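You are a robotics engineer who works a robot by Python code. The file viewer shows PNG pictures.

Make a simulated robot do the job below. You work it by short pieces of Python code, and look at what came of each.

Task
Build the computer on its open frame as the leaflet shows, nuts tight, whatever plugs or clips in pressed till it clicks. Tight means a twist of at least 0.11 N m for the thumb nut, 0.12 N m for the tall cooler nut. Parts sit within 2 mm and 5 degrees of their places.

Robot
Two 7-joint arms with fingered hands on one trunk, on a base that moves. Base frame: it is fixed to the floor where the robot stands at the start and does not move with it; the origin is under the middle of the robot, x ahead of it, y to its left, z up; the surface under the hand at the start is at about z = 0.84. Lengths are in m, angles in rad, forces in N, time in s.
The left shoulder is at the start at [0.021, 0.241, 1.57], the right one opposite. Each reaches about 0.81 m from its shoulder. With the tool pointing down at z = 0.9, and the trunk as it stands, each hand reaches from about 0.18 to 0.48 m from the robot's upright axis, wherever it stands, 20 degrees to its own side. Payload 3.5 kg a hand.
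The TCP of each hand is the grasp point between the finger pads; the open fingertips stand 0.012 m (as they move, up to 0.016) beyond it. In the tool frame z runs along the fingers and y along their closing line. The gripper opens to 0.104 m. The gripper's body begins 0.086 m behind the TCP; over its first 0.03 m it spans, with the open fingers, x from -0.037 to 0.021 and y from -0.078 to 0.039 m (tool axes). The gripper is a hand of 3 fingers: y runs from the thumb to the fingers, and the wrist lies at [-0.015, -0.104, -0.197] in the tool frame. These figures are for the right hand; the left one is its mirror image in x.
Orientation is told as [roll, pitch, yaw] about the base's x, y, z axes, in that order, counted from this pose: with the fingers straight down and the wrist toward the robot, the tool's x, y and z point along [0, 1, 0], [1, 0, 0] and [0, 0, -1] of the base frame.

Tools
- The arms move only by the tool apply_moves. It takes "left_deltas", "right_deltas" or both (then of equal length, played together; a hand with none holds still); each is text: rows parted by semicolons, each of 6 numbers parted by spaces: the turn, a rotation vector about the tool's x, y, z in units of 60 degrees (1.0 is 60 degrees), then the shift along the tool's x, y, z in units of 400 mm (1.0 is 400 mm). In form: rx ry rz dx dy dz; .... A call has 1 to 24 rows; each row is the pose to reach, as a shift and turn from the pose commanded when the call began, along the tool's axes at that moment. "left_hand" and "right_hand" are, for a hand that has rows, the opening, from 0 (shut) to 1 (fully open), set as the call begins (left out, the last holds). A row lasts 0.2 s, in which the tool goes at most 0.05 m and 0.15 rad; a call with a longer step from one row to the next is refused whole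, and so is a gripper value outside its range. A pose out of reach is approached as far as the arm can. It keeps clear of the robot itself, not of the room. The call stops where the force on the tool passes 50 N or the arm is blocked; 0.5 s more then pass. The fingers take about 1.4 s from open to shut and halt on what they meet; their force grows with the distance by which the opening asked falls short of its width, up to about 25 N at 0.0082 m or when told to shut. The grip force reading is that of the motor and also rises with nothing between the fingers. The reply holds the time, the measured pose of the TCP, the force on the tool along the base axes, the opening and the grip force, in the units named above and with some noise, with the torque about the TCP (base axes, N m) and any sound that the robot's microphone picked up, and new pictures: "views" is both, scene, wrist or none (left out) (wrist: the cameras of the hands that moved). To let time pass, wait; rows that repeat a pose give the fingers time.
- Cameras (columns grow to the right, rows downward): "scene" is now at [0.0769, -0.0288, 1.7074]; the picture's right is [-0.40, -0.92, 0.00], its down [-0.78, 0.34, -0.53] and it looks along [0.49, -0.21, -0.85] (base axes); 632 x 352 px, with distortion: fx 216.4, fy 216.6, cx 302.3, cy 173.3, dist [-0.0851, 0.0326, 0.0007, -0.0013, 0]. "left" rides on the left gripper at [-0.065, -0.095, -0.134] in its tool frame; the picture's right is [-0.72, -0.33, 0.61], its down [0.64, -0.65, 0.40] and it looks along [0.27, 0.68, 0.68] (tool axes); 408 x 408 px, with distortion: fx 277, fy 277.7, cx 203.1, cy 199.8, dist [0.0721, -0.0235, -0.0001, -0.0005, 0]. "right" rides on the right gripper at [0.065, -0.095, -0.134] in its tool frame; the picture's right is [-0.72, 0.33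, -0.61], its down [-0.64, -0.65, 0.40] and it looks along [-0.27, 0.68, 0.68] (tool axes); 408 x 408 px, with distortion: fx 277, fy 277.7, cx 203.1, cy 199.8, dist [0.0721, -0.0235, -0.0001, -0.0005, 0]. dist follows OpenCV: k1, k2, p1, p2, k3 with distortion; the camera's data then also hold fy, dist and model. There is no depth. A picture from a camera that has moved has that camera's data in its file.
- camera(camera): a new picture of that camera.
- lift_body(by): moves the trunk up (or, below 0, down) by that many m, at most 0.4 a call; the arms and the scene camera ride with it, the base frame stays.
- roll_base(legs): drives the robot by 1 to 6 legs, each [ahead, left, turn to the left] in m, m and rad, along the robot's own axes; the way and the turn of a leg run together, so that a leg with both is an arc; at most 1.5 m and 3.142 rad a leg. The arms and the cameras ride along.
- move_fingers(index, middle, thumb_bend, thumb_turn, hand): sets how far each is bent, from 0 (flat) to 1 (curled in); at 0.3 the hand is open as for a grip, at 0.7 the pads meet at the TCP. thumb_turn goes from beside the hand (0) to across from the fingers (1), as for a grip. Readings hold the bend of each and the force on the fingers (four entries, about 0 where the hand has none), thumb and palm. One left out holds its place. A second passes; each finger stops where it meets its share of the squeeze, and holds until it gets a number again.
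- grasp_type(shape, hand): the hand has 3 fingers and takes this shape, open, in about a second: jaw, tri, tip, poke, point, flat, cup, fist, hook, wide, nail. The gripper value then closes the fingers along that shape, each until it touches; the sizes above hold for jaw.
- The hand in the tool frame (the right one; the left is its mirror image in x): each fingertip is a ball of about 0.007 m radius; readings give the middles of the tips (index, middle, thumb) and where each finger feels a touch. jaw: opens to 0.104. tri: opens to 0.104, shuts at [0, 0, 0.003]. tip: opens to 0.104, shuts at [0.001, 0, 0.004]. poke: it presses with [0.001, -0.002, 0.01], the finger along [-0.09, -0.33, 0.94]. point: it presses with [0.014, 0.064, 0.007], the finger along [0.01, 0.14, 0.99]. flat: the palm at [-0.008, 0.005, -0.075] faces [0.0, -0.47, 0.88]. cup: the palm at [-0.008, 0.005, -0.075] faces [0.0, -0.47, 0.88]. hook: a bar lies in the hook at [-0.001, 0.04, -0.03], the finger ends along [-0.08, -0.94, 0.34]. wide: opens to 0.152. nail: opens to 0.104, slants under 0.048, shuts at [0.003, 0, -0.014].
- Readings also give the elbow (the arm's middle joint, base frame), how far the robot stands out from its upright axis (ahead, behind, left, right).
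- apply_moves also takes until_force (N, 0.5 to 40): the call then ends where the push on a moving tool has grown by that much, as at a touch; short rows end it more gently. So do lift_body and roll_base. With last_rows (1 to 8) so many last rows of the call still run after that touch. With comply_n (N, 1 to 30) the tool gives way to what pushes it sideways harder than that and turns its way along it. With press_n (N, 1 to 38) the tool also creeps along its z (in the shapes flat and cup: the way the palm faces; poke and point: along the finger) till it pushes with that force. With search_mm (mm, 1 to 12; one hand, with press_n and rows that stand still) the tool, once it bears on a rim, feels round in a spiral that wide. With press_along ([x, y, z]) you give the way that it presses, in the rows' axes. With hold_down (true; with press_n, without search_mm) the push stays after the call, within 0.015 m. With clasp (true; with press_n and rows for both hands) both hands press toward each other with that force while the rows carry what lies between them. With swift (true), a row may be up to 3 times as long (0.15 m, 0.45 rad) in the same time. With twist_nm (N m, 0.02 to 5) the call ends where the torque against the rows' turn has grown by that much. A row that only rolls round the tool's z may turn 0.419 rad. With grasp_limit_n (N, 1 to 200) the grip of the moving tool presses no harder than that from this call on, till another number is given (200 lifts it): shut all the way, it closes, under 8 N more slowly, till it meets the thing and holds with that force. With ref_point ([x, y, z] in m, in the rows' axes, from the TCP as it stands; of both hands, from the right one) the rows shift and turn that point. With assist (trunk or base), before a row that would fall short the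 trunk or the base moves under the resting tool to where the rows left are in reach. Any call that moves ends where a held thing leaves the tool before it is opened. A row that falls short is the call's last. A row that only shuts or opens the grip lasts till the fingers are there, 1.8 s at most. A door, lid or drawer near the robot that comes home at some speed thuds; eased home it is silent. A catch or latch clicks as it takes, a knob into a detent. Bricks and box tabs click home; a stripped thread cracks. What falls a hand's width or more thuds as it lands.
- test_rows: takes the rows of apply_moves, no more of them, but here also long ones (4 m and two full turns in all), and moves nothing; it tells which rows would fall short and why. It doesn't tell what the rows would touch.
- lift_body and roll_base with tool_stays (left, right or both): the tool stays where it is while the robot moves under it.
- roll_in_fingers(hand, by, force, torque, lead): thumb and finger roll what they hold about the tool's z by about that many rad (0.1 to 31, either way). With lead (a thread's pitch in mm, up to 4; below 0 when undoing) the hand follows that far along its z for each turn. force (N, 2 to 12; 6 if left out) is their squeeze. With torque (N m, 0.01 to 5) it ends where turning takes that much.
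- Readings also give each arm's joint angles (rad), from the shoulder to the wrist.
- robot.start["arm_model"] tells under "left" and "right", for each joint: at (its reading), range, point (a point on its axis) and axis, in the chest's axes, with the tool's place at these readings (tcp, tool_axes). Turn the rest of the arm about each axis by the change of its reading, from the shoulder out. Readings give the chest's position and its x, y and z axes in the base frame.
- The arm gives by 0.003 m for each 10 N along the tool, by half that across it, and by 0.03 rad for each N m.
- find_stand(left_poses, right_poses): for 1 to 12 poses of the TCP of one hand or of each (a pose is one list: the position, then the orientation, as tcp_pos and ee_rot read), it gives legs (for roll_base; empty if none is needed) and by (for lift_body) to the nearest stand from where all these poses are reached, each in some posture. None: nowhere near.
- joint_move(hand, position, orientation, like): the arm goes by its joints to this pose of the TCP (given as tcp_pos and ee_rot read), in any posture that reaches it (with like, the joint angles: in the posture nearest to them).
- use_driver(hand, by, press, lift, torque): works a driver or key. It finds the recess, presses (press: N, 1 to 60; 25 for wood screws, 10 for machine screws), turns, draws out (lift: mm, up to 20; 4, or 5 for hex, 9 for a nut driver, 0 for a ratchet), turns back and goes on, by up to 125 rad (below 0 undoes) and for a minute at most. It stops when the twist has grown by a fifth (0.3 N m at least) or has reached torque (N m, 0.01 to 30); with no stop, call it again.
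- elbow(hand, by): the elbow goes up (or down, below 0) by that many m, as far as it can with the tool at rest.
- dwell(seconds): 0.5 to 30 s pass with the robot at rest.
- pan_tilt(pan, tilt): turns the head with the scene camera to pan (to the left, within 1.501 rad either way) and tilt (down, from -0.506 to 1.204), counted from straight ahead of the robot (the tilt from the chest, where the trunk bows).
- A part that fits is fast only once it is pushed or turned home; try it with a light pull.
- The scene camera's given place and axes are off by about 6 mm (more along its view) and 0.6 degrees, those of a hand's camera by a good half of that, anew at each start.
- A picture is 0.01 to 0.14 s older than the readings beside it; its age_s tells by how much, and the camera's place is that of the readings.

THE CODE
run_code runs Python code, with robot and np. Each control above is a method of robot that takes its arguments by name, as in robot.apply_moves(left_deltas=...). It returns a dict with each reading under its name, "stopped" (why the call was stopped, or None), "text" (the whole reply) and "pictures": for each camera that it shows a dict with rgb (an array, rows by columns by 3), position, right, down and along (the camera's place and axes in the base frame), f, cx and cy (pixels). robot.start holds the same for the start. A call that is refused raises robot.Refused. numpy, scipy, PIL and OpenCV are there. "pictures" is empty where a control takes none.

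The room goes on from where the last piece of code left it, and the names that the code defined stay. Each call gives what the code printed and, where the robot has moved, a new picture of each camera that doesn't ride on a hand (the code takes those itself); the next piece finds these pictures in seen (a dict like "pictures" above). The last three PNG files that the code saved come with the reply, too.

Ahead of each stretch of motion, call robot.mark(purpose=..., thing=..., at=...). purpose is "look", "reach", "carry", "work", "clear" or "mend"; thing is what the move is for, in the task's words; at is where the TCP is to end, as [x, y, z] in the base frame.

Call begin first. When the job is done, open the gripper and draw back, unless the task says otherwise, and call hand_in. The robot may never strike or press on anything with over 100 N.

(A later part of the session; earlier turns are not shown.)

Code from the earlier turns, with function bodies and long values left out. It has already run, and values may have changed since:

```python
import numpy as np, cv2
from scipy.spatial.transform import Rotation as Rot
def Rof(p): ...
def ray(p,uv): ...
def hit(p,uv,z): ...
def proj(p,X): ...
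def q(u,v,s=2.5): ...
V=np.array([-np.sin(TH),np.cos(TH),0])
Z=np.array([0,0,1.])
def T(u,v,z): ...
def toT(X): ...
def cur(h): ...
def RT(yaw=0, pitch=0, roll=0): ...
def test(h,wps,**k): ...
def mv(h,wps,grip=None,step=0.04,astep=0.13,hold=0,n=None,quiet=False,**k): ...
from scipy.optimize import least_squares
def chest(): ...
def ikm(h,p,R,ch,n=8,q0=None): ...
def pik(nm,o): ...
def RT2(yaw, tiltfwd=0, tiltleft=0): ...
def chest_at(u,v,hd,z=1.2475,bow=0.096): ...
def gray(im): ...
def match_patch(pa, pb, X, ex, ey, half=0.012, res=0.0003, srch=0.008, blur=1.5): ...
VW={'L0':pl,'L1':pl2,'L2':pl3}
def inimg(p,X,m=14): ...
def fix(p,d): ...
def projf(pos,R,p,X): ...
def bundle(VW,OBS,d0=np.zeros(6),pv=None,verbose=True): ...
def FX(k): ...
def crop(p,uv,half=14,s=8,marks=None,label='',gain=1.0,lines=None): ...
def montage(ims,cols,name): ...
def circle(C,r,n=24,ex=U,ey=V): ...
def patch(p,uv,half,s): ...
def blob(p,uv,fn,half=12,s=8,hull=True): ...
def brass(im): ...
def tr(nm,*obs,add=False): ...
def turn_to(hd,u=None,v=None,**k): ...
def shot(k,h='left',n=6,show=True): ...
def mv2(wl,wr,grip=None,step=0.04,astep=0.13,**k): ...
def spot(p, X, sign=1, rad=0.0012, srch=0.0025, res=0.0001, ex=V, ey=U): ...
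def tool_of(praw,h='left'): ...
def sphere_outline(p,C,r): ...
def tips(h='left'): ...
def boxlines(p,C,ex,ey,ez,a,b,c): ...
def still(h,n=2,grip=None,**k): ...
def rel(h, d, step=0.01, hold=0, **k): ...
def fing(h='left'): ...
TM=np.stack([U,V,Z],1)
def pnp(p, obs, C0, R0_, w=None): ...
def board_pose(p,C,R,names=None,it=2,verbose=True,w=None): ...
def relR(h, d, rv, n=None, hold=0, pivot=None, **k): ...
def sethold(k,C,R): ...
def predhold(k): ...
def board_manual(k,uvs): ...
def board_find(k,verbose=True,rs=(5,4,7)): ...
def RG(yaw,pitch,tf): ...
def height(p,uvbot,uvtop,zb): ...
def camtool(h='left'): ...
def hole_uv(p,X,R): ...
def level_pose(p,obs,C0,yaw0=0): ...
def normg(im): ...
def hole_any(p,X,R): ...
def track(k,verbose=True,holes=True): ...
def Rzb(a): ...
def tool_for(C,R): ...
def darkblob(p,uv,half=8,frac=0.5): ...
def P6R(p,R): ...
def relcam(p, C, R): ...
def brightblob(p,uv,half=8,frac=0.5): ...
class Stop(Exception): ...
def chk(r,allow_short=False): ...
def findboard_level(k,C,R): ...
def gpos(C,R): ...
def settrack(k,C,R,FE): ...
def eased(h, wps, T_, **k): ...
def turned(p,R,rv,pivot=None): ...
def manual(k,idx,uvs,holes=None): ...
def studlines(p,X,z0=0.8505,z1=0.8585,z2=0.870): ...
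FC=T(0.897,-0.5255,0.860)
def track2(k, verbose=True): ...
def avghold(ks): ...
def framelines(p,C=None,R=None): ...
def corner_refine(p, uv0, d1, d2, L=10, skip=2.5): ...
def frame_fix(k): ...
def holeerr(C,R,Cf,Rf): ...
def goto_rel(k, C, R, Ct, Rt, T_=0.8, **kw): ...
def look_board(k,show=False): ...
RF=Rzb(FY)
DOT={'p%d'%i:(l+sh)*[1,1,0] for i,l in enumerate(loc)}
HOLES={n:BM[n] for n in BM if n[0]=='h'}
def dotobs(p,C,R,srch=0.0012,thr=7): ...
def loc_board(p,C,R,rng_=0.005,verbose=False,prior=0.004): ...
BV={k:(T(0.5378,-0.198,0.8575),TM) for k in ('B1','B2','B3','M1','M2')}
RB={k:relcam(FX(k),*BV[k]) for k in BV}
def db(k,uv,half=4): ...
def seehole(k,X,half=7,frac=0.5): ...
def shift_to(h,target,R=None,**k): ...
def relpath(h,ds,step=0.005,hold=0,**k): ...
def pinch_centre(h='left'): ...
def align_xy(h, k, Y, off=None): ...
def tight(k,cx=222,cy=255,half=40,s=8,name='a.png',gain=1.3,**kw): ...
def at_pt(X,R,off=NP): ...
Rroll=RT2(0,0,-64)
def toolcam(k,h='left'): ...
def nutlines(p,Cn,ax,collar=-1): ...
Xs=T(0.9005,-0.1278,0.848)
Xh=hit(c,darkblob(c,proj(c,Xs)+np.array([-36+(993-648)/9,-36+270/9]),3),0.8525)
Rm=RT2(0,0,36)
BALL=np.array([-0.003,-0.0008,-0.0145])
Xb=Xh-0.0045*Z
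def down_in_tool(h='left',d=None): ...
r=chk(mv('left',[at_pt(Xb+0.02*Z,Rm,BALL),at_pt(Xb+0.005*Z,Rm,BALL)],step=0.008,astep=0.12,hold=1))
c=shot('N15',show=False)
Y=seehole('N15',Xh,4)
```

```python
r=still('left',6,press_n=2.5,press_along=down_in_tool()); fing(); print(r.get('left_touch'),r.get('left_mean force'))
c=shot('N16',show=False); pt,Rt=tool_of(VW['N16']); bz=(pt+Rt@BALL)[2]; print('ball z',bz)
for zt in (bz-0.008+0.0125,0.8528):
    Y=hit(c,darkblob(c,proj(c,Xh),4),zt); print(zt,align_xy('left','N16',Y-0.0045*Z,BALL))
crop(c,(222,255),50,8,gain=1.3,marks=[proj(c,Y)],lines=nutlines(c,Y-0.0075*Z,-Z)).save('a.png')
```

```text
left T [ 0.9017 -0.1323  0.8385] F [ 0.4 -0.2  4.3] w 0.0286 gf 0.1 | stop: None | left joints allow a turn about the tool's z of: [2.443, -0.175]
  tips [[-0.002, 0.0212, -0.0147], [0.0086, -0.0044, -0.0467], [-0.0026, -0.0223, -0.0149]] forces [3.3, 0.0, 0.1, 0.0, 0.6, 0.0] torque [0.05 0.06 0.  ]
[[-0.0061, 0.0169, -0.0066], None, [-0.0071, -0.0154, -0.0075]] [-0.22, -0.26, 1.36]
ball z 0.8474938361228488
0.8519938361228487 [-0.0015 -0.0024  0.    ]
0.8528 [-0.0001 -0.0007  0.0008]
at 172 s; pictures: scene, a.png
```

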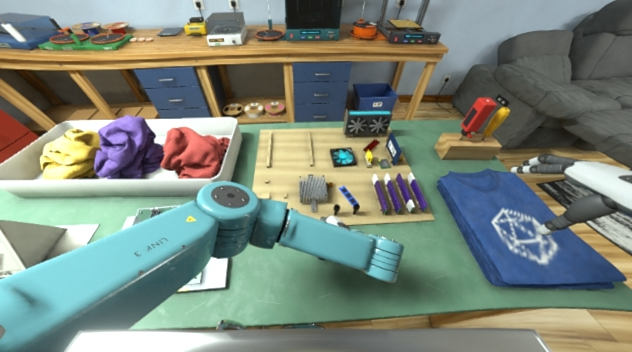

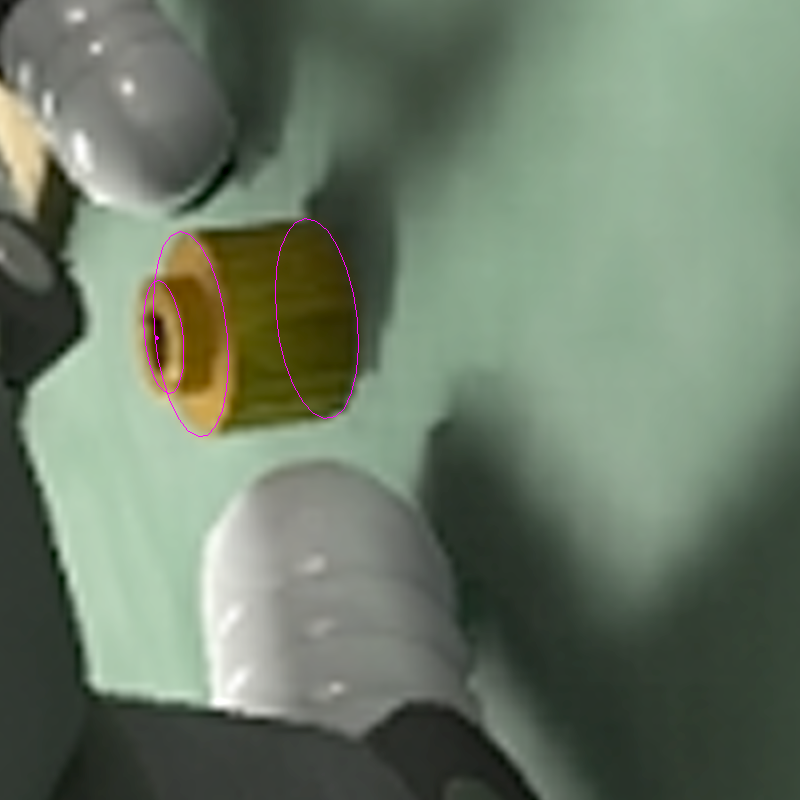

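```python
r=rel('left',(-0.0005,-0.0015,0.0008),hold=1)
r=still('left',6,grip=0.0,grasp_limit_n=5,press_n=2,press_along=down_in_tool()); fing(); print(r.get('left_touch'))
c=shot('N17',show=False)
r=chk(rel('left',(0,0,0.016),step=0.008,hold=1)); fing(); print(r.get('left_touch'))
c=shot('N18',show=False)
montage([crop(FX(k),(215,250),36,9,gain=1.3) for k in ('N17','N18')],2,'a.png')
```

```text
left T [ 0.9025 -0.1335  0.8382] F [-0.6  0.7  0.9] w 0.0278 gf 0.1 | stop: None | left joints allow a turn about the tool's z of: [2.443, -0.175]
left T [ 0.902  -0.1335  0.8386] F [-0.1  0.4  2.6] w 0.009 gf 3.0 | stop: None | left joints allow a turn about the tool's z of: [2.443, -0.175]
  tips [[-0.0022, 0.0108, -0.013], [0.0094, -0.0027, -0.0531], [-0.0029, -0.0136, -0.0149]] forces [6.0, 0.0, 0.0, 0.0, 3.9, 0.0] torque [0.03 0.03 0.01]
[[-0.0045, 0.0054, -0.0112], None, [-0.0025, -0.0077, -0.0136]]
left T [ 0.9021 -0.1317  0.8529] F [-0.2  0.2  0.2] w 0.0089 gf 3.5 | stop: None | left joints allow a turn about the tool's z of: [2.618, -0.175]
  tips [[-0.0022, 0.0108, -0.013], [0.0092, -0.0043, -0.0546], [-0.0029, -0.0136, -0.0149]] forces [3.3, 0.0, 0.0, 0.0, 3.4, 0.0] torque [0.02 0.01 0.  ]
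[[-0.0038, 0.0057, -0.0125], None, [-0.0026, -0.008, -0.015]]
at 175 s; pictures: scene, a.png
```

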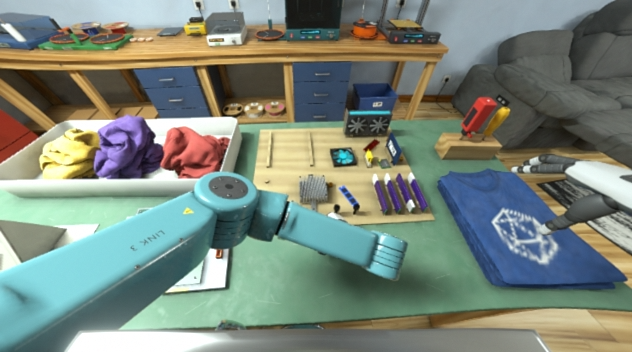

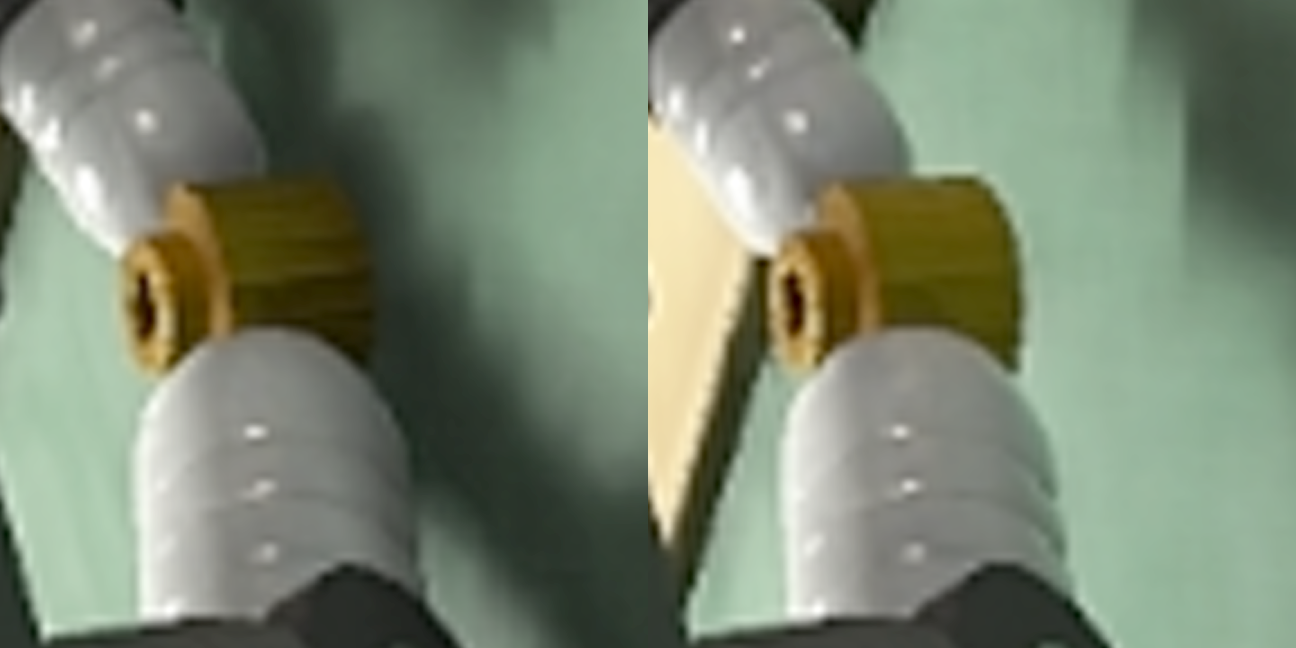

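```python
Rroll=RT2(0,0,-57); Xb=T(0.90,-0.13,0.8475)
robot.mark(purpose='mend',thing='thumb nut',at=list(at_pt(Xb,Rroll,BALL)[0]))
r=chk(mv('left',[at_pt(Xb+0.022*Z,RT2(0,0,-10),BALL),at_pt(Xb+0.014*Z,Rroll,BALL)],step=0.02,astep=0.12,hold=1)); fing()
r=rel('left',(0,0,-0.018),step=0.003,until_force=2.0); fing(); pt,Rt=camtool(); print('ball',toT(pt+Rt@BALL))
c=shot('N19',show=False)
r=still('left',4,grip=0.27)
c=shot('N20',show=False)
montage([crop(FX(k),(215,250),36,9,gain=1.3) for k in ('N19','N20')],2,'a.png')
```

```text
left T [ 0.8998 -0.1209  0.8518] F [ 0.6  0.3 -1.1] w 0.0089 gf 2.9 | stop: None | left joints allow a turn about the tool's z of: [0.349, -2.443]
   err mm [ 0.6 -1.5  0.7] deg 0.42
  tips [[-0.0022, 0.0108, -0.013], [0.0092, -0.0043, -0.0546], [-0.0029, -0.0136, -0.0149]] forces [3.2, 0.1, 0.0, 0.0, 3.3, 0.0] torque [-0.01  0.02  0.  ]
left T [ 0.9004 -0.1215  0.8409] F [0.  0.5 0.7] w 0.0089 gf 3.2 | stop: stopped in row 5 (left hand): the force on the tool changed by as much as was asked; the commanded pose now lies on the row's line, as far along as the tool got | left joints allow a turn about the tool's z of: [0.349, -2.618] / stopped in row 5 (left hand): the force on the tool changed by as much as was asked; the commanded pose now lies on the row's line, as far along as the tool got
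  tips [[-0.0022, 0.0108, -0.013], [0.0092, -0.0043, -0.0546], [-0.0029, -0.0136, -0.0149]] forces [3.2, 0.8, 0.0, 0.0, 3.2, 0.0] torque [-0.02  0.03  0.  ]
ball [ 0.9027 -0.1312  0.8507]
left T [ 0.9012 -0.1213  0.842 ] F [ 1.4 -0.   3. ] w 0.0285 gf 0.1 | stop: None | left joints allow a turn about the tool's z of: [0.349, -2.618]
at 182 s; pictures: scene, a.png
```

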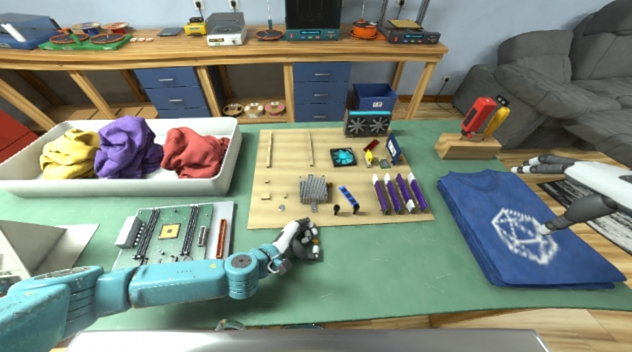

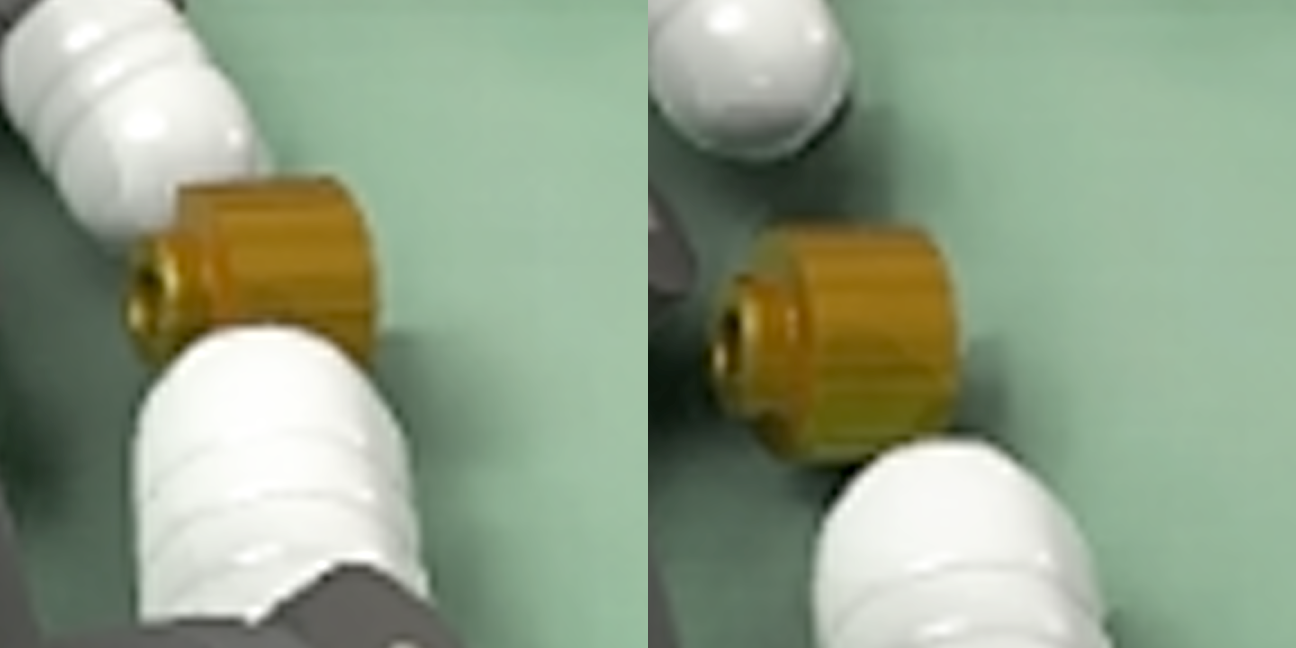

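```python
ZT=0.8397
c=FX('N20'); Hc=hit(c,(215-36+(735-648)/9,250-36+345/9),ZT+0.0073); print(toT(Hc))
Kc=Hc+0.008*V; Rm=RT2(0,0,25)
robot.mark(purpose='mend',thing='thumb nut',at=list(at_pt(Kc,Rm,BALL)[0]))
r=chk(mv('left',[at_pt(Kc+0.022*Z,Rroll,BALL),at_pt(Kc+0.022*Z,RT2(0,0,10),BALL),at_pt(Kc+0.007*Z,Rm,BALL)],step=0.01,astep=0.13,hold=1))
c=shot('N21',show=False)
def nutlines(p,Cn,ax,collar=-1):
    ax=ax/np.linalg.norm(ax); e1=np.cross(ax,[0.3,1,0.1]); e1/=np.linalg.norm(e1); e2=np.cross(ax,e1)
    return [proj(p,circle(Cn+h*ax,r_,24,e1,e2)) for h,r_ in ((0.005,0.0073),(-0.005,0.0073),(0.008*collar,0.004))]
montage([crop(FX(k),proj(FX(k),Kc),25,12,gain=1.3,lines=nutlines(FX(k),Kc,V)) for k in ('N20','N21')],2,'a.png'); print(align_xy('left','N21',Kc,BALL))
```

```text
[ 0.9036 -0.1377  0.847 ]
left T [ 0.9027 -0.139   0.8413] F [-0.1  0.2  0.6] w 0.0283 gf 0.1 | stop: None | left joints allow a turn about the tool's z of: [2.793, -0.524]
   err mm [-0.  -0.5 -0.8] deg 0.41
[ 0.0013 -0.0001 -0.0056]
at 185 s; pictures: scene, a.png
```

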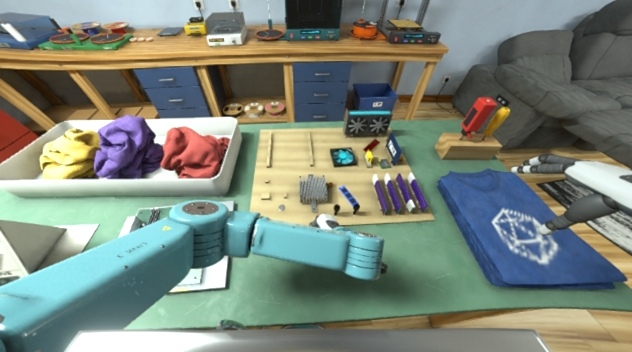

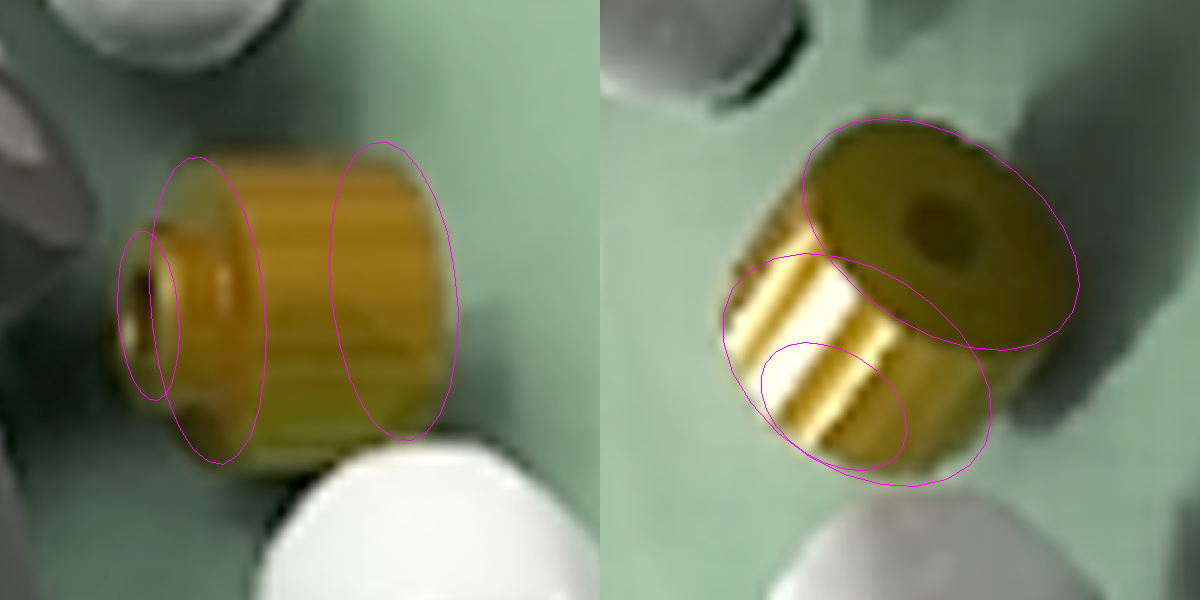

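```python
r=rel('left',(0.001,0.001,-0.003),hold=3,press_n=2,press_along=down_in_tool())
r=still('left',6,grip=0.0,grasp_limit_n=5,press_n=2,press_along=down_in_tool()); fing(); print(r.get('left_touch'))
r=chk(rel('left',(0,0,0.016),step=0.008,hold=1)); fing()
c=shot('N22',show=False)
Rroll=RT2(0,0,-53); Xb=T(0.90,-0.13,0.8475)
robot.mark(purpose='mend',thing='thumb nut',at=list(at_pt(Xb,Rroll,BALL)[0]))
r=chk(mv('left',[at_pt(Xb+0.022*Z,RT2(0,0,-10),BALL),at_pt(Xb+0.014*Z,Rroll,BALL)],step=0.02,astep=0.12,hold=1)); fing()
r=rel('left',(0,0,-0.018),step=0.003,until_force=1.8); fing(); pt,Rt=camtool(); print('ball',toT(pt+Rt@BALL))
c=shot('N23',show=False)
montage([crop(FX(k),(215,250),36,9,gain=1.3) for k in ('N22','N23')],2,'a.png')
```

```text
left T [ 0.9025 -0.1368  0.8358] F [ 0.3 -0.6  2.2] w 0.0284 gf 0.1 | stop: None | left joints allow a turn about the tool's z of: [2.793, -0.524]
left T [ 0.9024 -0.1363  0.8362] F [0.7 1.  1.9] w 0.0098 gf 2.6 | stop: None | left joints allow a turn about the tool's z of: [2.793, -0.524]
  tips [[-0.0027, 0.0108, -0.0141], [0.0086, -0.0033, -0.0524], [-0.0028, -0.0141, -0.0147]] forces [6.5, 0.1, 0.0, 0.0, 3.4, 0.1] torque [0.03 0.01 0.02]
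[[-0.0043, 0.0056, -0.0097], None, [-0.003, -0.0083, -0.0144]]
left T [ 0.9011 -0.1357  0.8503] F [-0.2  0.5 -0.4] w 0.0093 gf 3.0 | stop: None | left joints allow a turn about the tool's z of: [2.967, -0.524]
  tips [[-0.0032, 0.0107, -0.0131], [0.008, -0.0032, -0.054], [-0.0028, -0.0141, -0.0147]] forces [3.8, 0.0, 0.0, 0.0, 3.8, 0.0] torque [ 0.02 -0.02  0.  ]
left T [ 0.9011 -0.1241  0.8514] F [-1.2 -0.6  0.2] w 0.0093 gf 3.2 | stop: None | left joints allow a turn about the tool's z of: [5.411, -2.443]
   err mm [ 1.9 -3.9  1. ] deg 0.48
  tips [[-0.0046, 0.0111, -0.0126], [0.008, -0.0032, -0.054], [-0.0028, -0.0141, -0.0147]] forces [3.8, 0.0, 0.0, 0.1, 3.8, 0.1] torque [0.03 0.01 0.03]
left T [ 0.8999 -0.1221  0.8406] F [-0.1 -0.   1. ] w 0.0093 gf 2.7 | stop: stopped in row 6 (left hand): the force on the tool changed by as much as was asked; the commanded pose now lies on the row's line, as far along as the tool got | left joints allow a turn about the tool's z of: [0.524, -2.443] / stopped in row 6 (left hand): the force on the tool changed by as much as was asked; the commanded pose now lies on the row's line, as far along as the tool got
  tips [[-0.0043, 0.0111, -0.0135], [0.008, -0.0032, -0.054], [-0.0028, -0.0141, -0.0147]] forces [4.6, 0.1, 0.0, 0.0, 4.4, 0.0] torque [-0.01  0.01  0.01]
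ball [ 0.9014 -0.1327  0.8522]
at 194 s; pictures: scene, a.png
```

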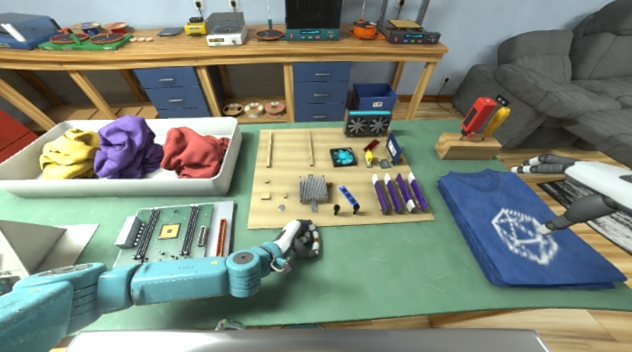

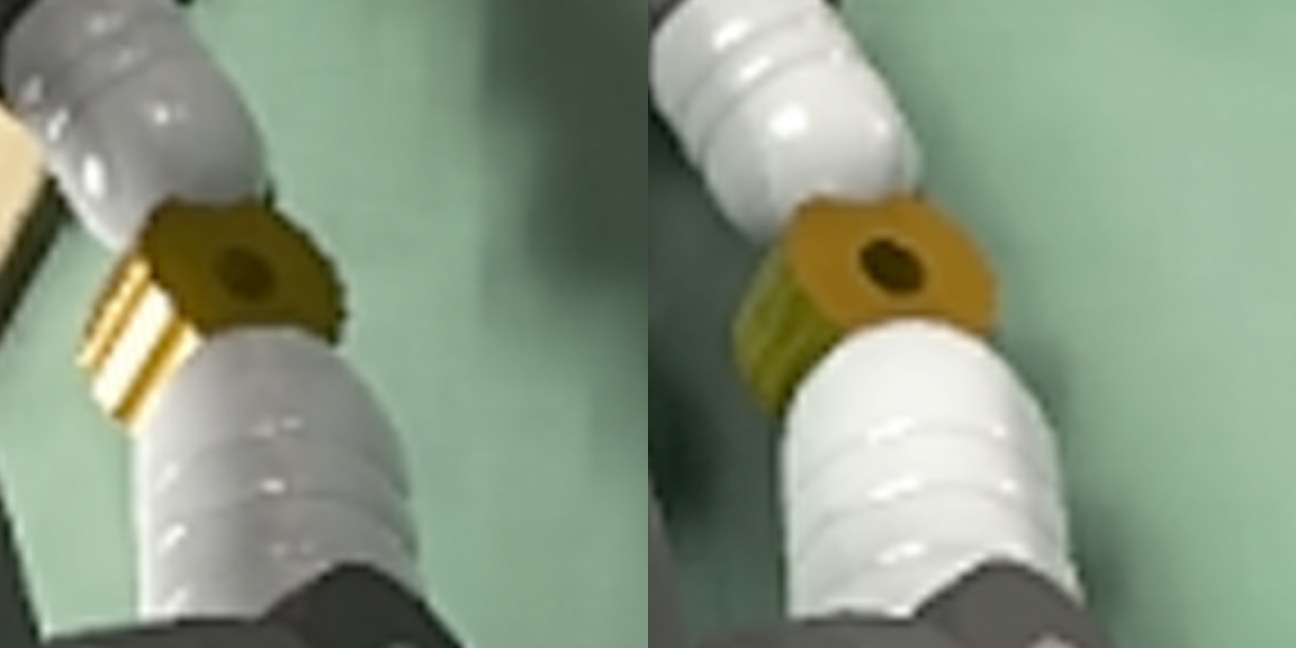

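```python
r=still('left',4,grip=0.27)
c=shot('N24',show=False)
p=toolcam('N12'); d_=ray(p,q(566,729))[0]; print('thumb joint',p['position']+d_*(-0.012-p['position'][0])/d_[0])
for uv in [(478,520),(420,447)]:
    d_=ray(p,q(*uv))[0]; print('index joint',p['position']+d_*(-0.011-p['position'][0])/d_[0])
Xh=hit(c,darkblob(c,(215-36+245/9,250-36+300/9),6),ZT+0.013); print(toT(Xh))
crop(c,(215,250),36,9,gain=1.3,lines=nutlines(c,Xh-0.005*Z,Z)).save('a.png')
```

```text
left T [ 0.8995 -0.1226  0.8403] F [0.8 1.  1.9] w 0.0287 gf 0.1 | stop: None | left joints allow a turn about the tool's z of: [0.524, -2.443]
thumb joint [-0.012  -0.0388 -0.026 ]
index joint [-0.011   0.0196 -0.0226]
index joint [-0.011   0.0387 -0.0359]
[ 0.9011 -0.1295  0.8527]
at 195 s; pictures: scene, a.png
```

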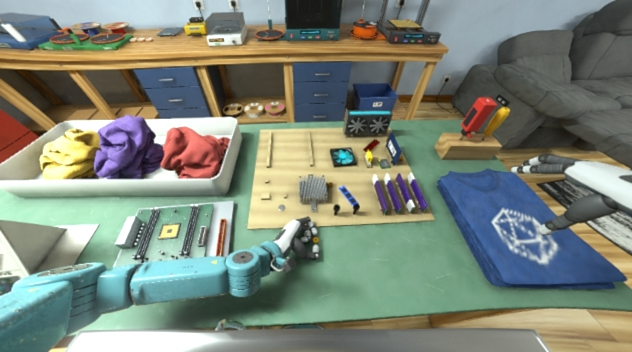

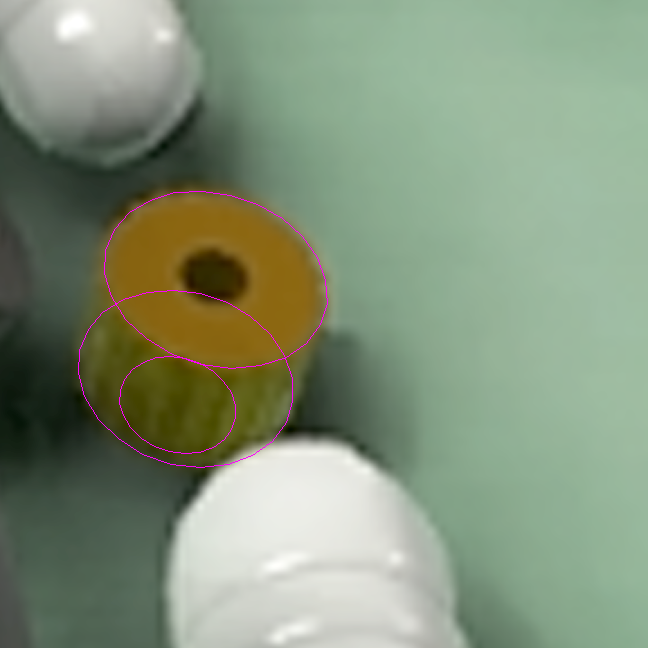

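```python
def nail_pick(h,X,R,tag,zs,hole=True,grip=None,limit=5,via=None,tol=0.0007,find=None,off=None,lift=0.024):
    # X: middle of the thing's top; zs: surface under it
    B=(BALL if h=='left' else BALL*[-1,1,1]) if off is None else off
    Xb=X*[1,1,0]+(zs+0.008+0.006)*Z
    r=chk(mv(h,(via or [])+[at_pt(Xb+0.012*Z,R,B),at_pt(Xb,R,B)],step=0.015,astep=0.13,hold=1,grip=grip))
    for i in range(2):
        k=tag+str(i); c=shot(k,h,show=False); Y=find(k) if find else seehole(k,X,4); d_=align_xy(h,k,Y,B); print('  off',(d_*1e3).round(1))
        if i==1 or np.abs(d_[:2]).max()<tol: break
        r=rel(h,(d_[0],d_[1],-0.003),hold=1)
    return Y,d_
def nail_shut(h,limit=5,lift=0.024,d=(0,0,-0.002)):
    r=rel(h,d,hold=4,press_n=2.5)
    r=still(h,6,grip=0.0,grasp_limit_n=limit,press_n=2.5); fing(h); print(r.get(h+'_touch'))
    r=chk(rel(h,(0,0,lift),step=0.008,hold=1)); fing(h); print(r.get(h+'_touch'))
Rn=RT(-10)
robot.mark(purpose='reach',thing='thumb nut',at=list(at_pt(Xh-0.005*Z,Rn,BALL)[0]))
Y,d_=nail_pick('left',Xh,Rn,'N25',ZT,via=[at_pt(Xh+0.017*Z,Rroll,BALL)])
```

```text
left T [ 0.9011 -0.132   0.8406] F [ 0.1  0.1 -1.1] w 0.0281 gf 0.0 | stop: None | left joints allow a turn about the tool's z of: [1.396, -1.571]
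   err mm [1.3 0.3 1.4] deg 0.28
  off [-1.8 -2.  -2.6]
left T [ 0.8984 -0.1329  0.8371] F [-0.2  0.3 -0.9] w 0.0281 gf 0.1 | stop: None | left joints allow a turn about the tool's z of: [1.396, -1.571]
  off [ 0.3 -0.2  0.7]
at 198 s; pictures: scene
```

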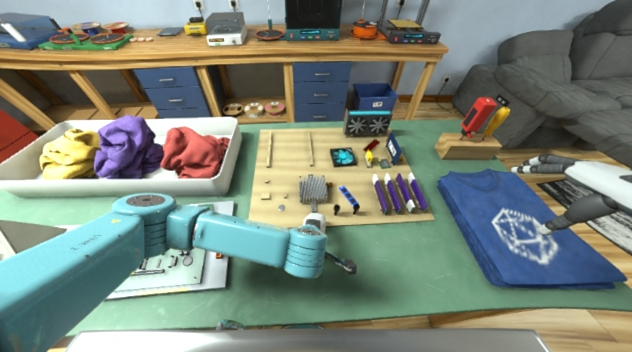

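```python
robot.mark(purpose='carry',thing='thumb nut',at=list(FC+RF@HOLES['hBL']+0.01*Z))
nail_shut('left',limit=6)
c=shot('N26',show=False); p=toolcam('N26')
uv=darkblob(p,proj(p,[-0.003,-0.001,-0.0198]),4); Hn=hit(p,uv,-0.0198); print(Hn)
crop(p,(210,250),30,12,gain=1.3,lines=nutlines(p,Hn+0.005*Z,-Z),marks=[uv]).save('a.png')
FC=BV['G1'][0].copy(); RF=Rzb(np.radians(3.55))
def onb(a,b,z): return FC+RF@np.array([a,b,z])
Rb=RT(63)
test('left',[at_pt(T(0.88,-0.33,0.93),RT(15),BALL),at_pt(onb(-0.098,-0.098,0.06),Rb,BALL),at_pt(onb(-0.098,-0.098,0.008),Rb,BALL)],step=0.035)
```

```text
left T [ 0.8986 -0.1333  0.8346] F [ 0.8 -0.5  2.3] w 0.0282 gf 0.0 | stop: None | left joints allow a turn about the tool's z of: [1.396, -1.571]
left T [ 0.8986 -0.1335  0.8331] F [-1.  -1.2  2.3] w 0.0097 gf 6.2 | stop: None | left joints allow a turn about the tool's z of: [1.396, -1.571]
  tips [[-0.0033, 0.0102, -0.0139], [0.0096, -0.0027, -0.0584], [-0.0014, -0.0133, -0.0152]] forces [8.0, 0.1, 0.0, 0.0, 5.6, 0.0] torque [0.05 0.02 0.01]
[[-0.0041, 0.0076, -0.0125], None, [-0.003, -0.0084, -0.0149]]
left T [ 0.9    -0.135   0.8577] F [0.2 0.1 0.5] w 0.0087 gf 5.5 | stop: None | left joints allow a turn about the tool's z of: [1.396, -1.396]
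  tips [[-0.0033, 0.0102, -0.0139], [0.0092, -0.0031, -0.0592], [-0.0014, -0.0133, -0.0152]] forces [4.7, 0.0, 0.1, 0.1, 4.7, 0.0] torque [-0.03  0.03 -0.02]
[[-0.0022, 0.0062, -0.0147], None, [-0.0035, -0.0071, -0.0153]]
[-0.0028 -0.0019 -0.0198]
test left 17 every row is in reach
left fingertips at the last pose, as now bent (base frame): [[0.539, -0.869, 0.87], [0.557, -0.868, 0.915], [0.558, -0.853, 0.871]]
at 203 s; pictures: scene, a.png
```

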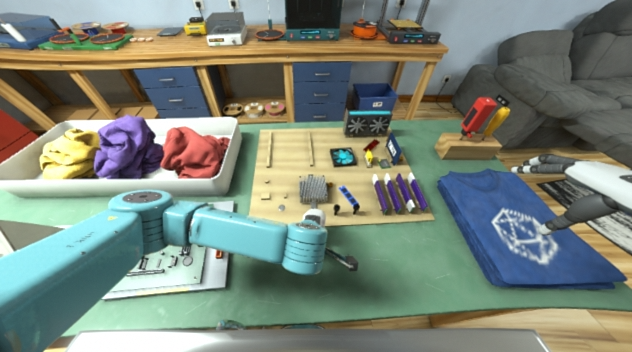

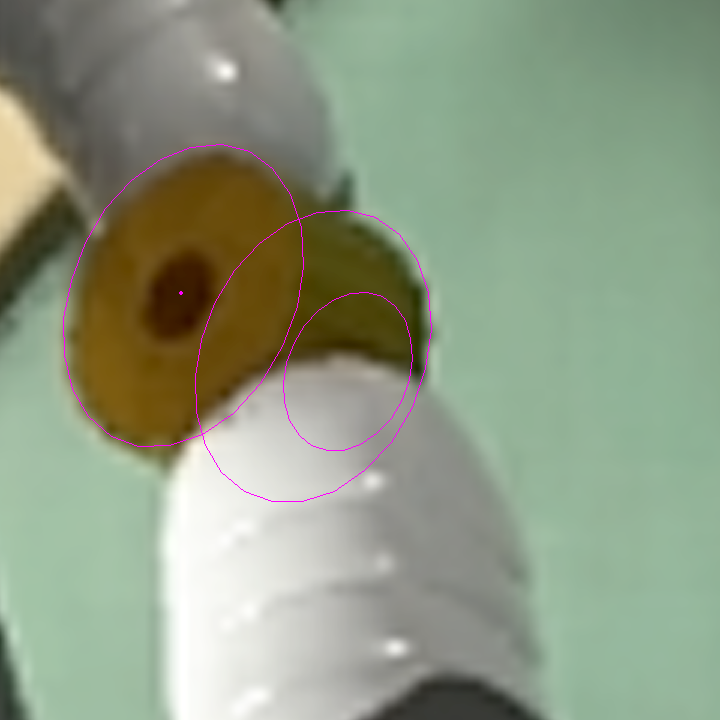

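```python
NB=np.array([-0.0027,-0.0018,-0.0068])  # nut's bottom in the tool frame
ZS=0.0085 # stud tip over the board
robot.mark(purpose='carry',thing='thumb nut',at=list(at_pt(onb(-0.098,-0.098,ZS),Rb,NB)[0]))
r=chk(mv('left',[at_pt(T(0.88,-0.33,0.92),RT(15),NB),at_pt(onb(-0.09,-0.08,0.055),Rb,NB),at_pt(onb(-0.098,-0.098,ZS+0.014),Rb,NB)],step=0.03,hold=1)); fing(); print(r['left_joint angles'])
def see_board(k,h='left',show=False,verbose=True):
    c=shot(k,h,show=show); C,R,o,e=loc_board(c,FC,RF,verbose=verbose); BV[k]=(C,R); RB[k]=relcam(c,C,R)
    pt,Rt=tool_of(VW[k],h); return RB[k],R.T@(pt-C),R.T@Rt,o
pb,tb,Rtb,o=see_board('S1')
print('nut bottom on board',(tb+Rtb@NB)*1e3,'axis',Rtb[:,2])
EX,EY=np.array([1.,0,0]),np.array([0,1.,0])
crop(pb,(204,204),204,2.5,marks=list(o.values())+[proj(pb,[-0.098,-0.098,z]) for z in (0,ZS)]).save('l.png')
crop(pb,(225,255),36,10,gain=1.3,marks=[proj(pb,[-0.098,-0.098,z]) for z in (0,ZS)]).save('a.png')
```

```text
left T [ 0.8051 -0.6318  0.8762] F [-0.2 -0.2  0.1] w 0.0087 gf 6.3 | stop: None | left joints allow a turn about the tool's z of: [1.047, -1.745]
   err mm [-1.4  2.4 -0.9] deg 0.2
  tips [[-0.0033, 0.0102, -0.0139], [0.0092, -0.0031, -0.0592], [-0.0014, -0.0133, -0.0152]] forces [4.6, 0.0, 0.0, 0.0, 4.6, 0.1] torque [-0.02  0.    0.01]
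[1.026, 1.255, -1.389, 1.873, 0.611, -1.429, 1.962]
nut bottom on board [-97.2665 -94.714   22.0886] axis [ 0.0004 -0.0006 -1.    ]
at 207 s; pictures: scene, l.png, a.png
```

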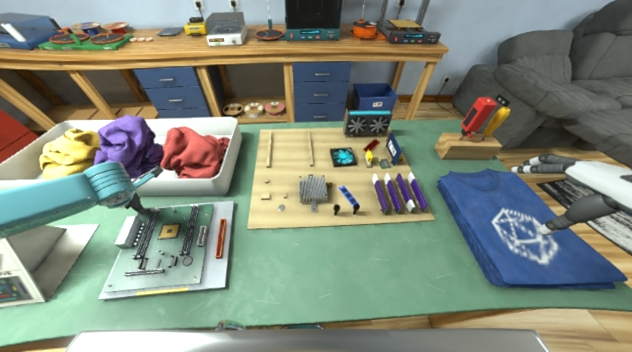

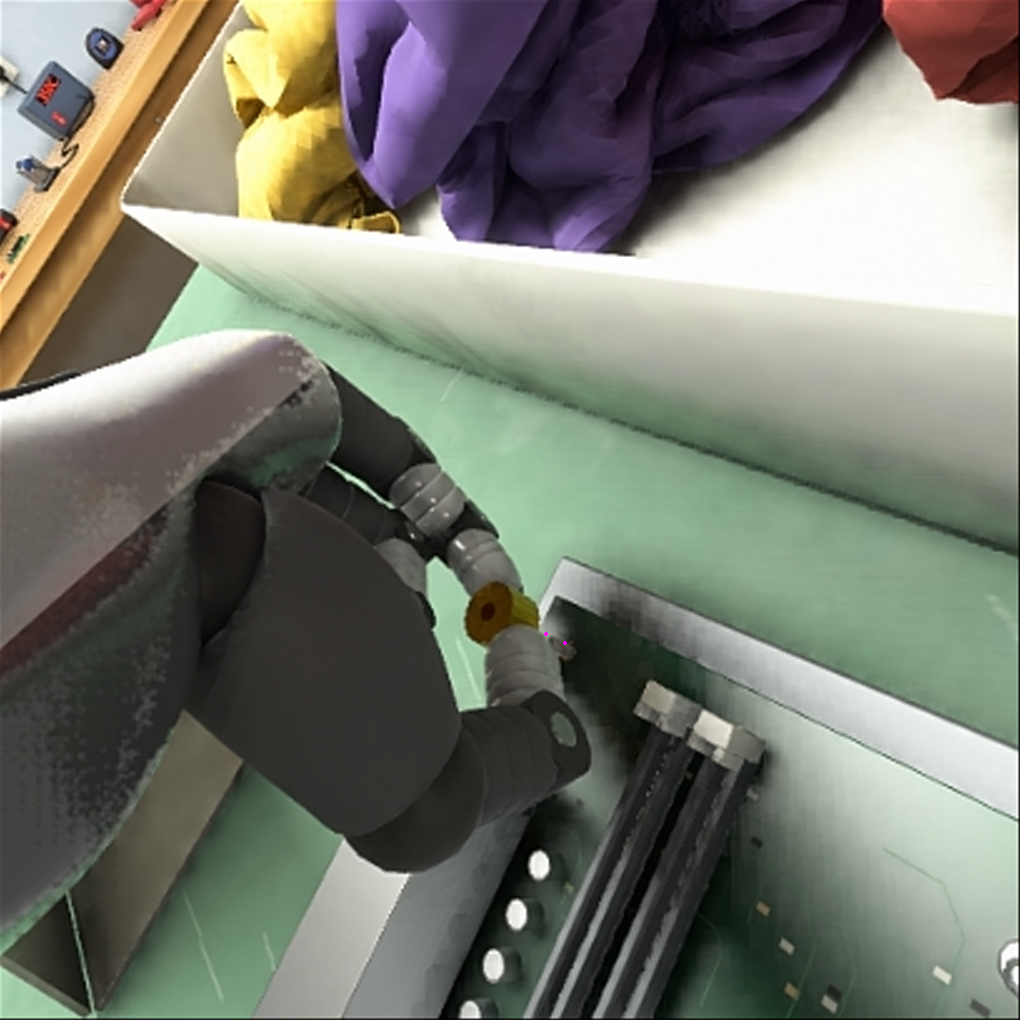

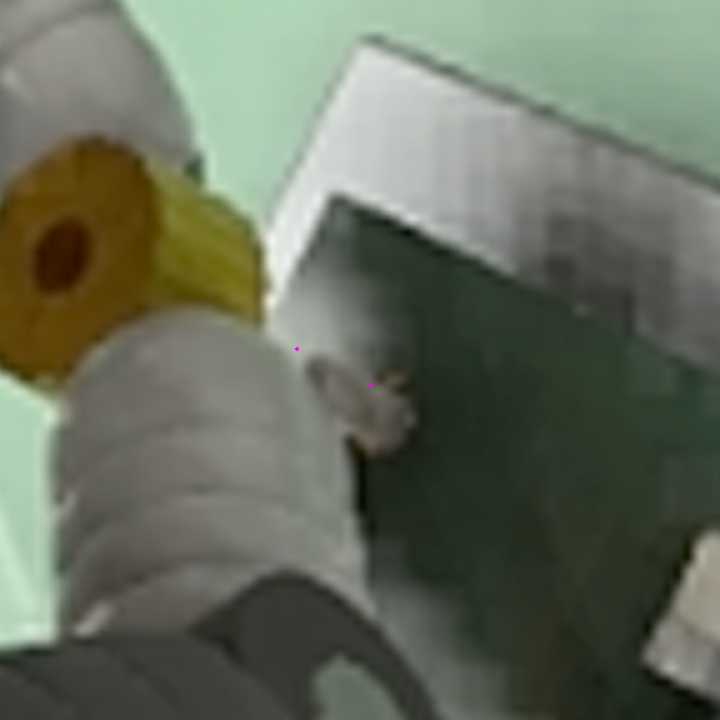

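```python
LM={n:(m,0.001) for n,m in DOT.items()}
for i in range(6): LM['c%d'%i]=(np.array([-0.055+0.011*i,-0.0749,0.0072]),0.0028)
def logrgb(p): 
    if '_log' not in p: p['_log']=np.log(p['rgb'].astype(np.float32)+20)
    return p['_log']
def sal(p,s):
    L=logrgb(p); D=cv2.GaussianBlur(L,(0,0),s); out=None
    # blobness: determinant of the Hessian over the colour channels
    xx=cv2.Sobel(D,cv2.CV_32F,2,0,ksize=1);yy=cv2.Sobel(D,cv2.CV_32F,0,2,ksize=1);xy=cv2.Sobel(D,cv2.CV_32F,1,1,ksize=3)/4
    return np.sqrt(np.clip(xx*yy-xy*xy,0,None)).mean(2)*s*s
def peak(Dm,uv,rad):
    x,y=np.round(uv).astype(int); k=int(np.ceil(rad))+1
    if min(x,y)<k+1 or max(x,y)>406-k: return None,0
    sub=Dm[y-k:y+k+1,x-k:x+k+1]; j,i=np.unravel_index(sub.argmax(),sub.shape)
    if min(i,j)==0 or max(i,j)==2*k: return None,0
    f=lambda a,b,c:0.5*(a-c)/(a-2*b+c)
    return np.array([x+i-k+f(*sub[j,i-1:i+2]),y+j-k+f(*sub[j-1:j+2,i])]),sub.max()
def loc_board(p,C,R,rng_=0.005,verbose=False,prior=0.004,LMs=None,blur=0):
    L_=LMs or LM; names=[n for n in L_ if inimg(p,C+R@L_[n][0],3)]
    if len(names)<3: return C,R,{},9
    M=np.array([L_[n][0] for n in names]); X=C+M@R.T; dist=(X-p['position'])@p['along']
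    sc=np.round(np.hypot(np.array([L_[n][1] for n in names])*p['f']/dist*0.75,0.8+blur)*2)/2; SM={s:sal(p,s) for s in set(sc)}
    a=np.arange(-rng_,rng_+1e-9,0.0004); G=np.array(np.meshgrid(a,a,np.arange(-0.003,0.0031,0.001))).reshape(3,-1).T
    uv=np.clip(np.round(projf(p['position'],Rof(p),p,X[None]+(G@R.T)[:,None])).astype(int),0,407); s=0
    for i in range(len(names)): s=s+cv2.GaussianBlur(np.clip(SM[sc[i]],0,0.05),(0,0),0.7)[uv[:,i,1],uv[:,i,0]]
    s=s*(1-0.15*(G**2).sum(1)/0.005**2/2)
    x=np.r_[R@G[s.argmax()],0,0,0]; Rc=Rof(p); piv=p['position']+0.17*p['along']
    mod=lambda x,X:projf(p['position'],Rc,p,piv+(X-piv)@Rot.from_rotvec(x[3:]).as_matrix().T+x[:3])
    for rad,lim in ((2.0,1.2),(1.2,0.8)):
        pr_=mod(x,X); o={}
        for i,n in enumerate(names):
            u_,v_=peak(SM[sc[i]],pr_[i],rad)
            if u_ is not None and v_>0.012: o[i]=u_
        for it in range(2):
            if len(o)<3: return C,R,{},9
            ii=list(o); uvo=np.array([o[i] for i in ii])
            s_=least_squares(lambda x:np.r_[(mod(x,X[ii])-uvo).ravel(),0.2*x[3:]/prior,0.2*x[:2]/0.003,0.2*x[2]/0.0015],x,loss='soft_l1',f_scale=0.25,x_scale=0.001); x=s_.x
            e=np.linalg.norm(mod(x,X[ii])-uvo,axis=1); o={i:o[i] for i,e_ in zip(ii,e) if e_<lim}
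    Q=Rot.from_rotvec(x[3:]).as_matrix(); rms=np.sqrt((e[e<lim]**2).mean())
    if verbose: print('board: shift',(x[:3]@TM*1e3).round(1),'turn',np.degrees(x[3:]@TM).round(2),'n %d/%d'%(len(o),len(names)),'rms %.2f'%rms)
    return piv+Q@(C-piv)+x[:3],Q@R,{names[i]:o[i] for i in o},rms
for k in ('G1','B10','B14','B16','B1','M2'):
    C,R,o,e=loc_board(FX(k),*BV[k],verbose=True)
    if k in('B10','B14','B16'): print([ (hit(relcam(FX(k),*BV[k]),o[n],0.0072)*1e3).round(1)[:2].tolist() for n in o if n[0]=='c'])
def re_board(k,h='left',verbose=True):
    c=FX(k); C,R,o,e=loc_board(c,FC,RF,verbose=verbose,blur=0.5 if h=='right' else 0); BV[k]=(C,R); RB[k]=relcam(c,C,R)
    pt,Rt=tool_of(VW[k],h); return RB[k],R.T@(pt-C),R.T@Rt,o
def see_board(k,h='left',show=False,verbose=True): shot(k,h,show=show); return re_board(k,h,verbose)
pb,tb,Rtb,o=re_board('S1'); print(list(o))
print('nut bottom on board',(tb+Rtb@NB)*1e3,'axis',Rtb[:,2])
print('stud base',hit(pb,(227,260.3),0),'tip',hit(pb,(220.7,255.6),ZS),'corner',hit(pb,(189+33.3,219+19.3),0))
```

```text
board: shift [ 0.2 -0.5 -0.2] turn [0.21 0.08 0.01] n 24/33 rms 0.21
board: shift [-0.6  0.  -0.4] turn [ 0.04 -0.33 -0.06] n 16/21 rms 0.27
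[[-55.2, -75.0], [-44.2, -74.9], [-33.3, -74.5], [-22.6, -74.5]]
board: shift [-0.2 -0.1  0.1] turn [ 0.05 -0.08 -0.03] n 20/22 rms 0.27
[[-55.0, -75.2], [-44.1, -75.1], [-33.1, -74.9], [-22.3, -74.6], [-11.5, -74.6]]
board: shift [-0.2 -0.  -0.1] turn [-0.   -0.26  0.02] n 11/16 rms 0.33
[[-55.1, -75.0], [-44.2, -74.9], [-33.3, -74.9], [-22.4, -74.8]]
board: shift [ 0.1  0.2 -0.1] turn [-0.05  0.04  0.02] n 20/33 rms 0.15
board: shift [0.1 0.2 0.2] turn [-0.02 -0.    0.02] n 12/15 rms 0.12
board: shift [ 1.6  1.6 -1.8] turn [ 0.19  0.08 -0.59] n 8/10 rms 0.44
['p0', 'p1', 'p2', 'p3', 'p4', 'c0', 'c1', 'c2']
nut bottom on board [-99.0732 -96.0147  23.8435] axis [ 0.0017 -0.004  -1.    ]
stud base [-0.0984 -0.0992  0.    ] tip [-0.0994 -0.0988  0.0085] corner [-0.1099 -0.1111  0.    ]
at 207 s; pictures: none, as the robot has not moved
```

```python
def relb(h,d,**k): return rel(h,tuple(toT(RF@np.array(d))),**k)
STUD={'BL':np.array([-0.0986,-0.0989,ZS])}
e=STUD['BL']+[0,0,0.003]-(tb+Rtb@NB)
r=chk(relb('left',e,step=0.005,hold=1))
pb,tb,Rtb,o=see_board('S2'); print('nut bottom - stud',(tb+Rtb@NB-STUD['BL'])*1e3)
crop(pb,(225,265),60,7,gain=1.3,marks=list(o.values())+[proj(pb,[-0.11,-0.111,0])]).save('a.png')
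```

```text
left T [ 0.8051 -0.6349  0.8641] F [ 1.  -1.  -0.6] w 0.0086 gf 5.9 | stop: None | left joints allow a turn about the tool's z of: [1.047, -1.745]
board: shift [ 0.   1.2 -1.2] turn [ 0.11  0.1  -0.65] n 4/8 rms 0.13
nut bottom - stud [-0.053  -0.7354  2.7985]
at 208 s; pictures: scene, a.png
```

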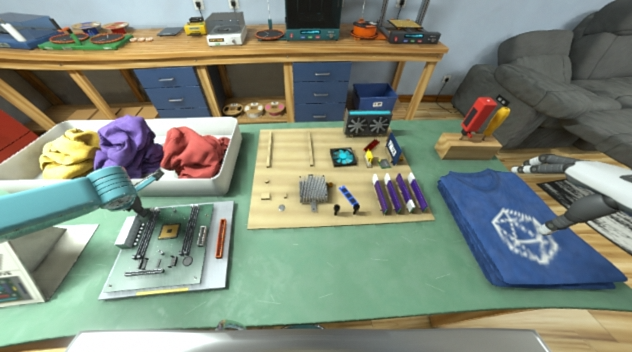

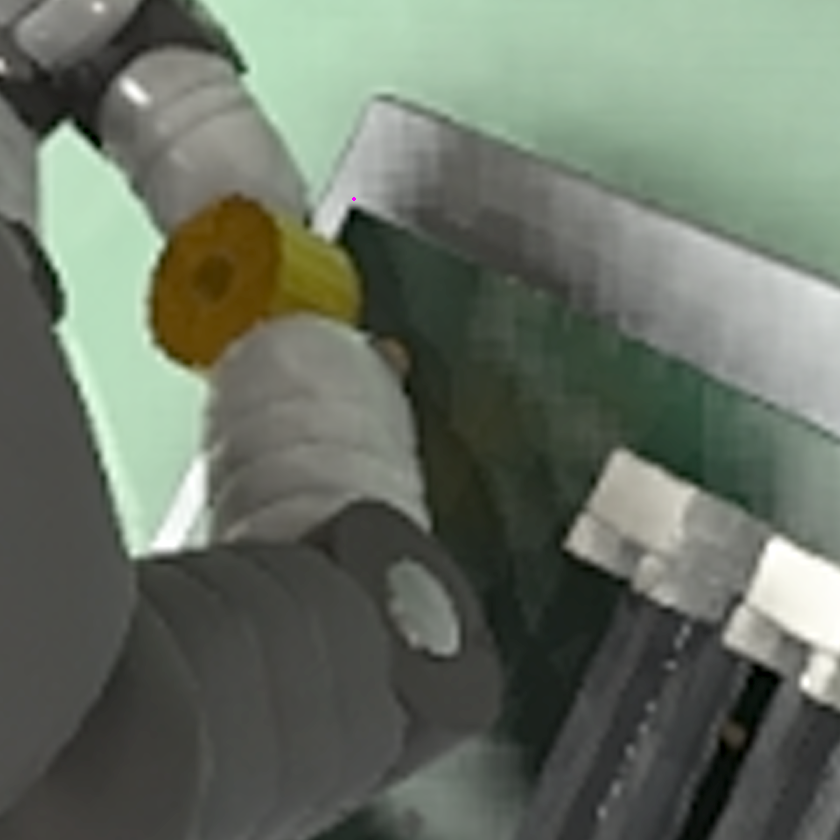

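```python
robot.mark(purpose='work',thing='thumb nut',at=list(at_pt(onb(-0.098,-0.098,0.0),Rb,NB)[0]))
r=relb('left',(0,0.0004,-0.001),hold=7,press_n=2); fing(); print(r.get('left_mean force'),r.get('left_touch'))
pb,tb,Rtb,o=see_board('S3'); print('nut bottom - stud',(tb+Rtb@NB-STUD['BL'])*1e3)
p=toolcam('S3'); print(hit(p,darkblob(p,proj(p,Hn),4),-0.0198))
crop(pb,(220,255),36,10,gain=1.3,marks=[proj(pb,[-0.11,-0.111,0])],lines=nutlines(p,Hn+0.005*Z,-Z)).save('a.png')
```

```text
left T [ 0.8056 -0.6346  0.8637] F [-0.1 -0.6  2.7] w 0.0087 gf 6.0 | stop: None | left joints allow a turn about the tool's z of: [1.047, -1.745]
  tips [[-0.0035, 0.0094, -0.0142], [0.0092, -0.0031, -0.0592], [-0.0014, -0.0133, -0.0152]] forces [6.1, 0.0, 0.0, 0.1, 5.9, 0.0] torque [0.02 0.02 0.01]
[-0.06, -0.29, 2.05] [[-0.0028, 0.0064, -0.0142], None, [-0.0025, -0.0071, -0.0149]]
board: shift [ 0.2  1.2 -1.5] turn [ 0.09  0.08 -0.66] n 4/8 rms 0.13
nut bottom - stud [ 0.1726 -0.9478  1.586 ]
[-0.0024 -0.0017 -0.0198]
at 210 s; pictures: scene, a.png
```

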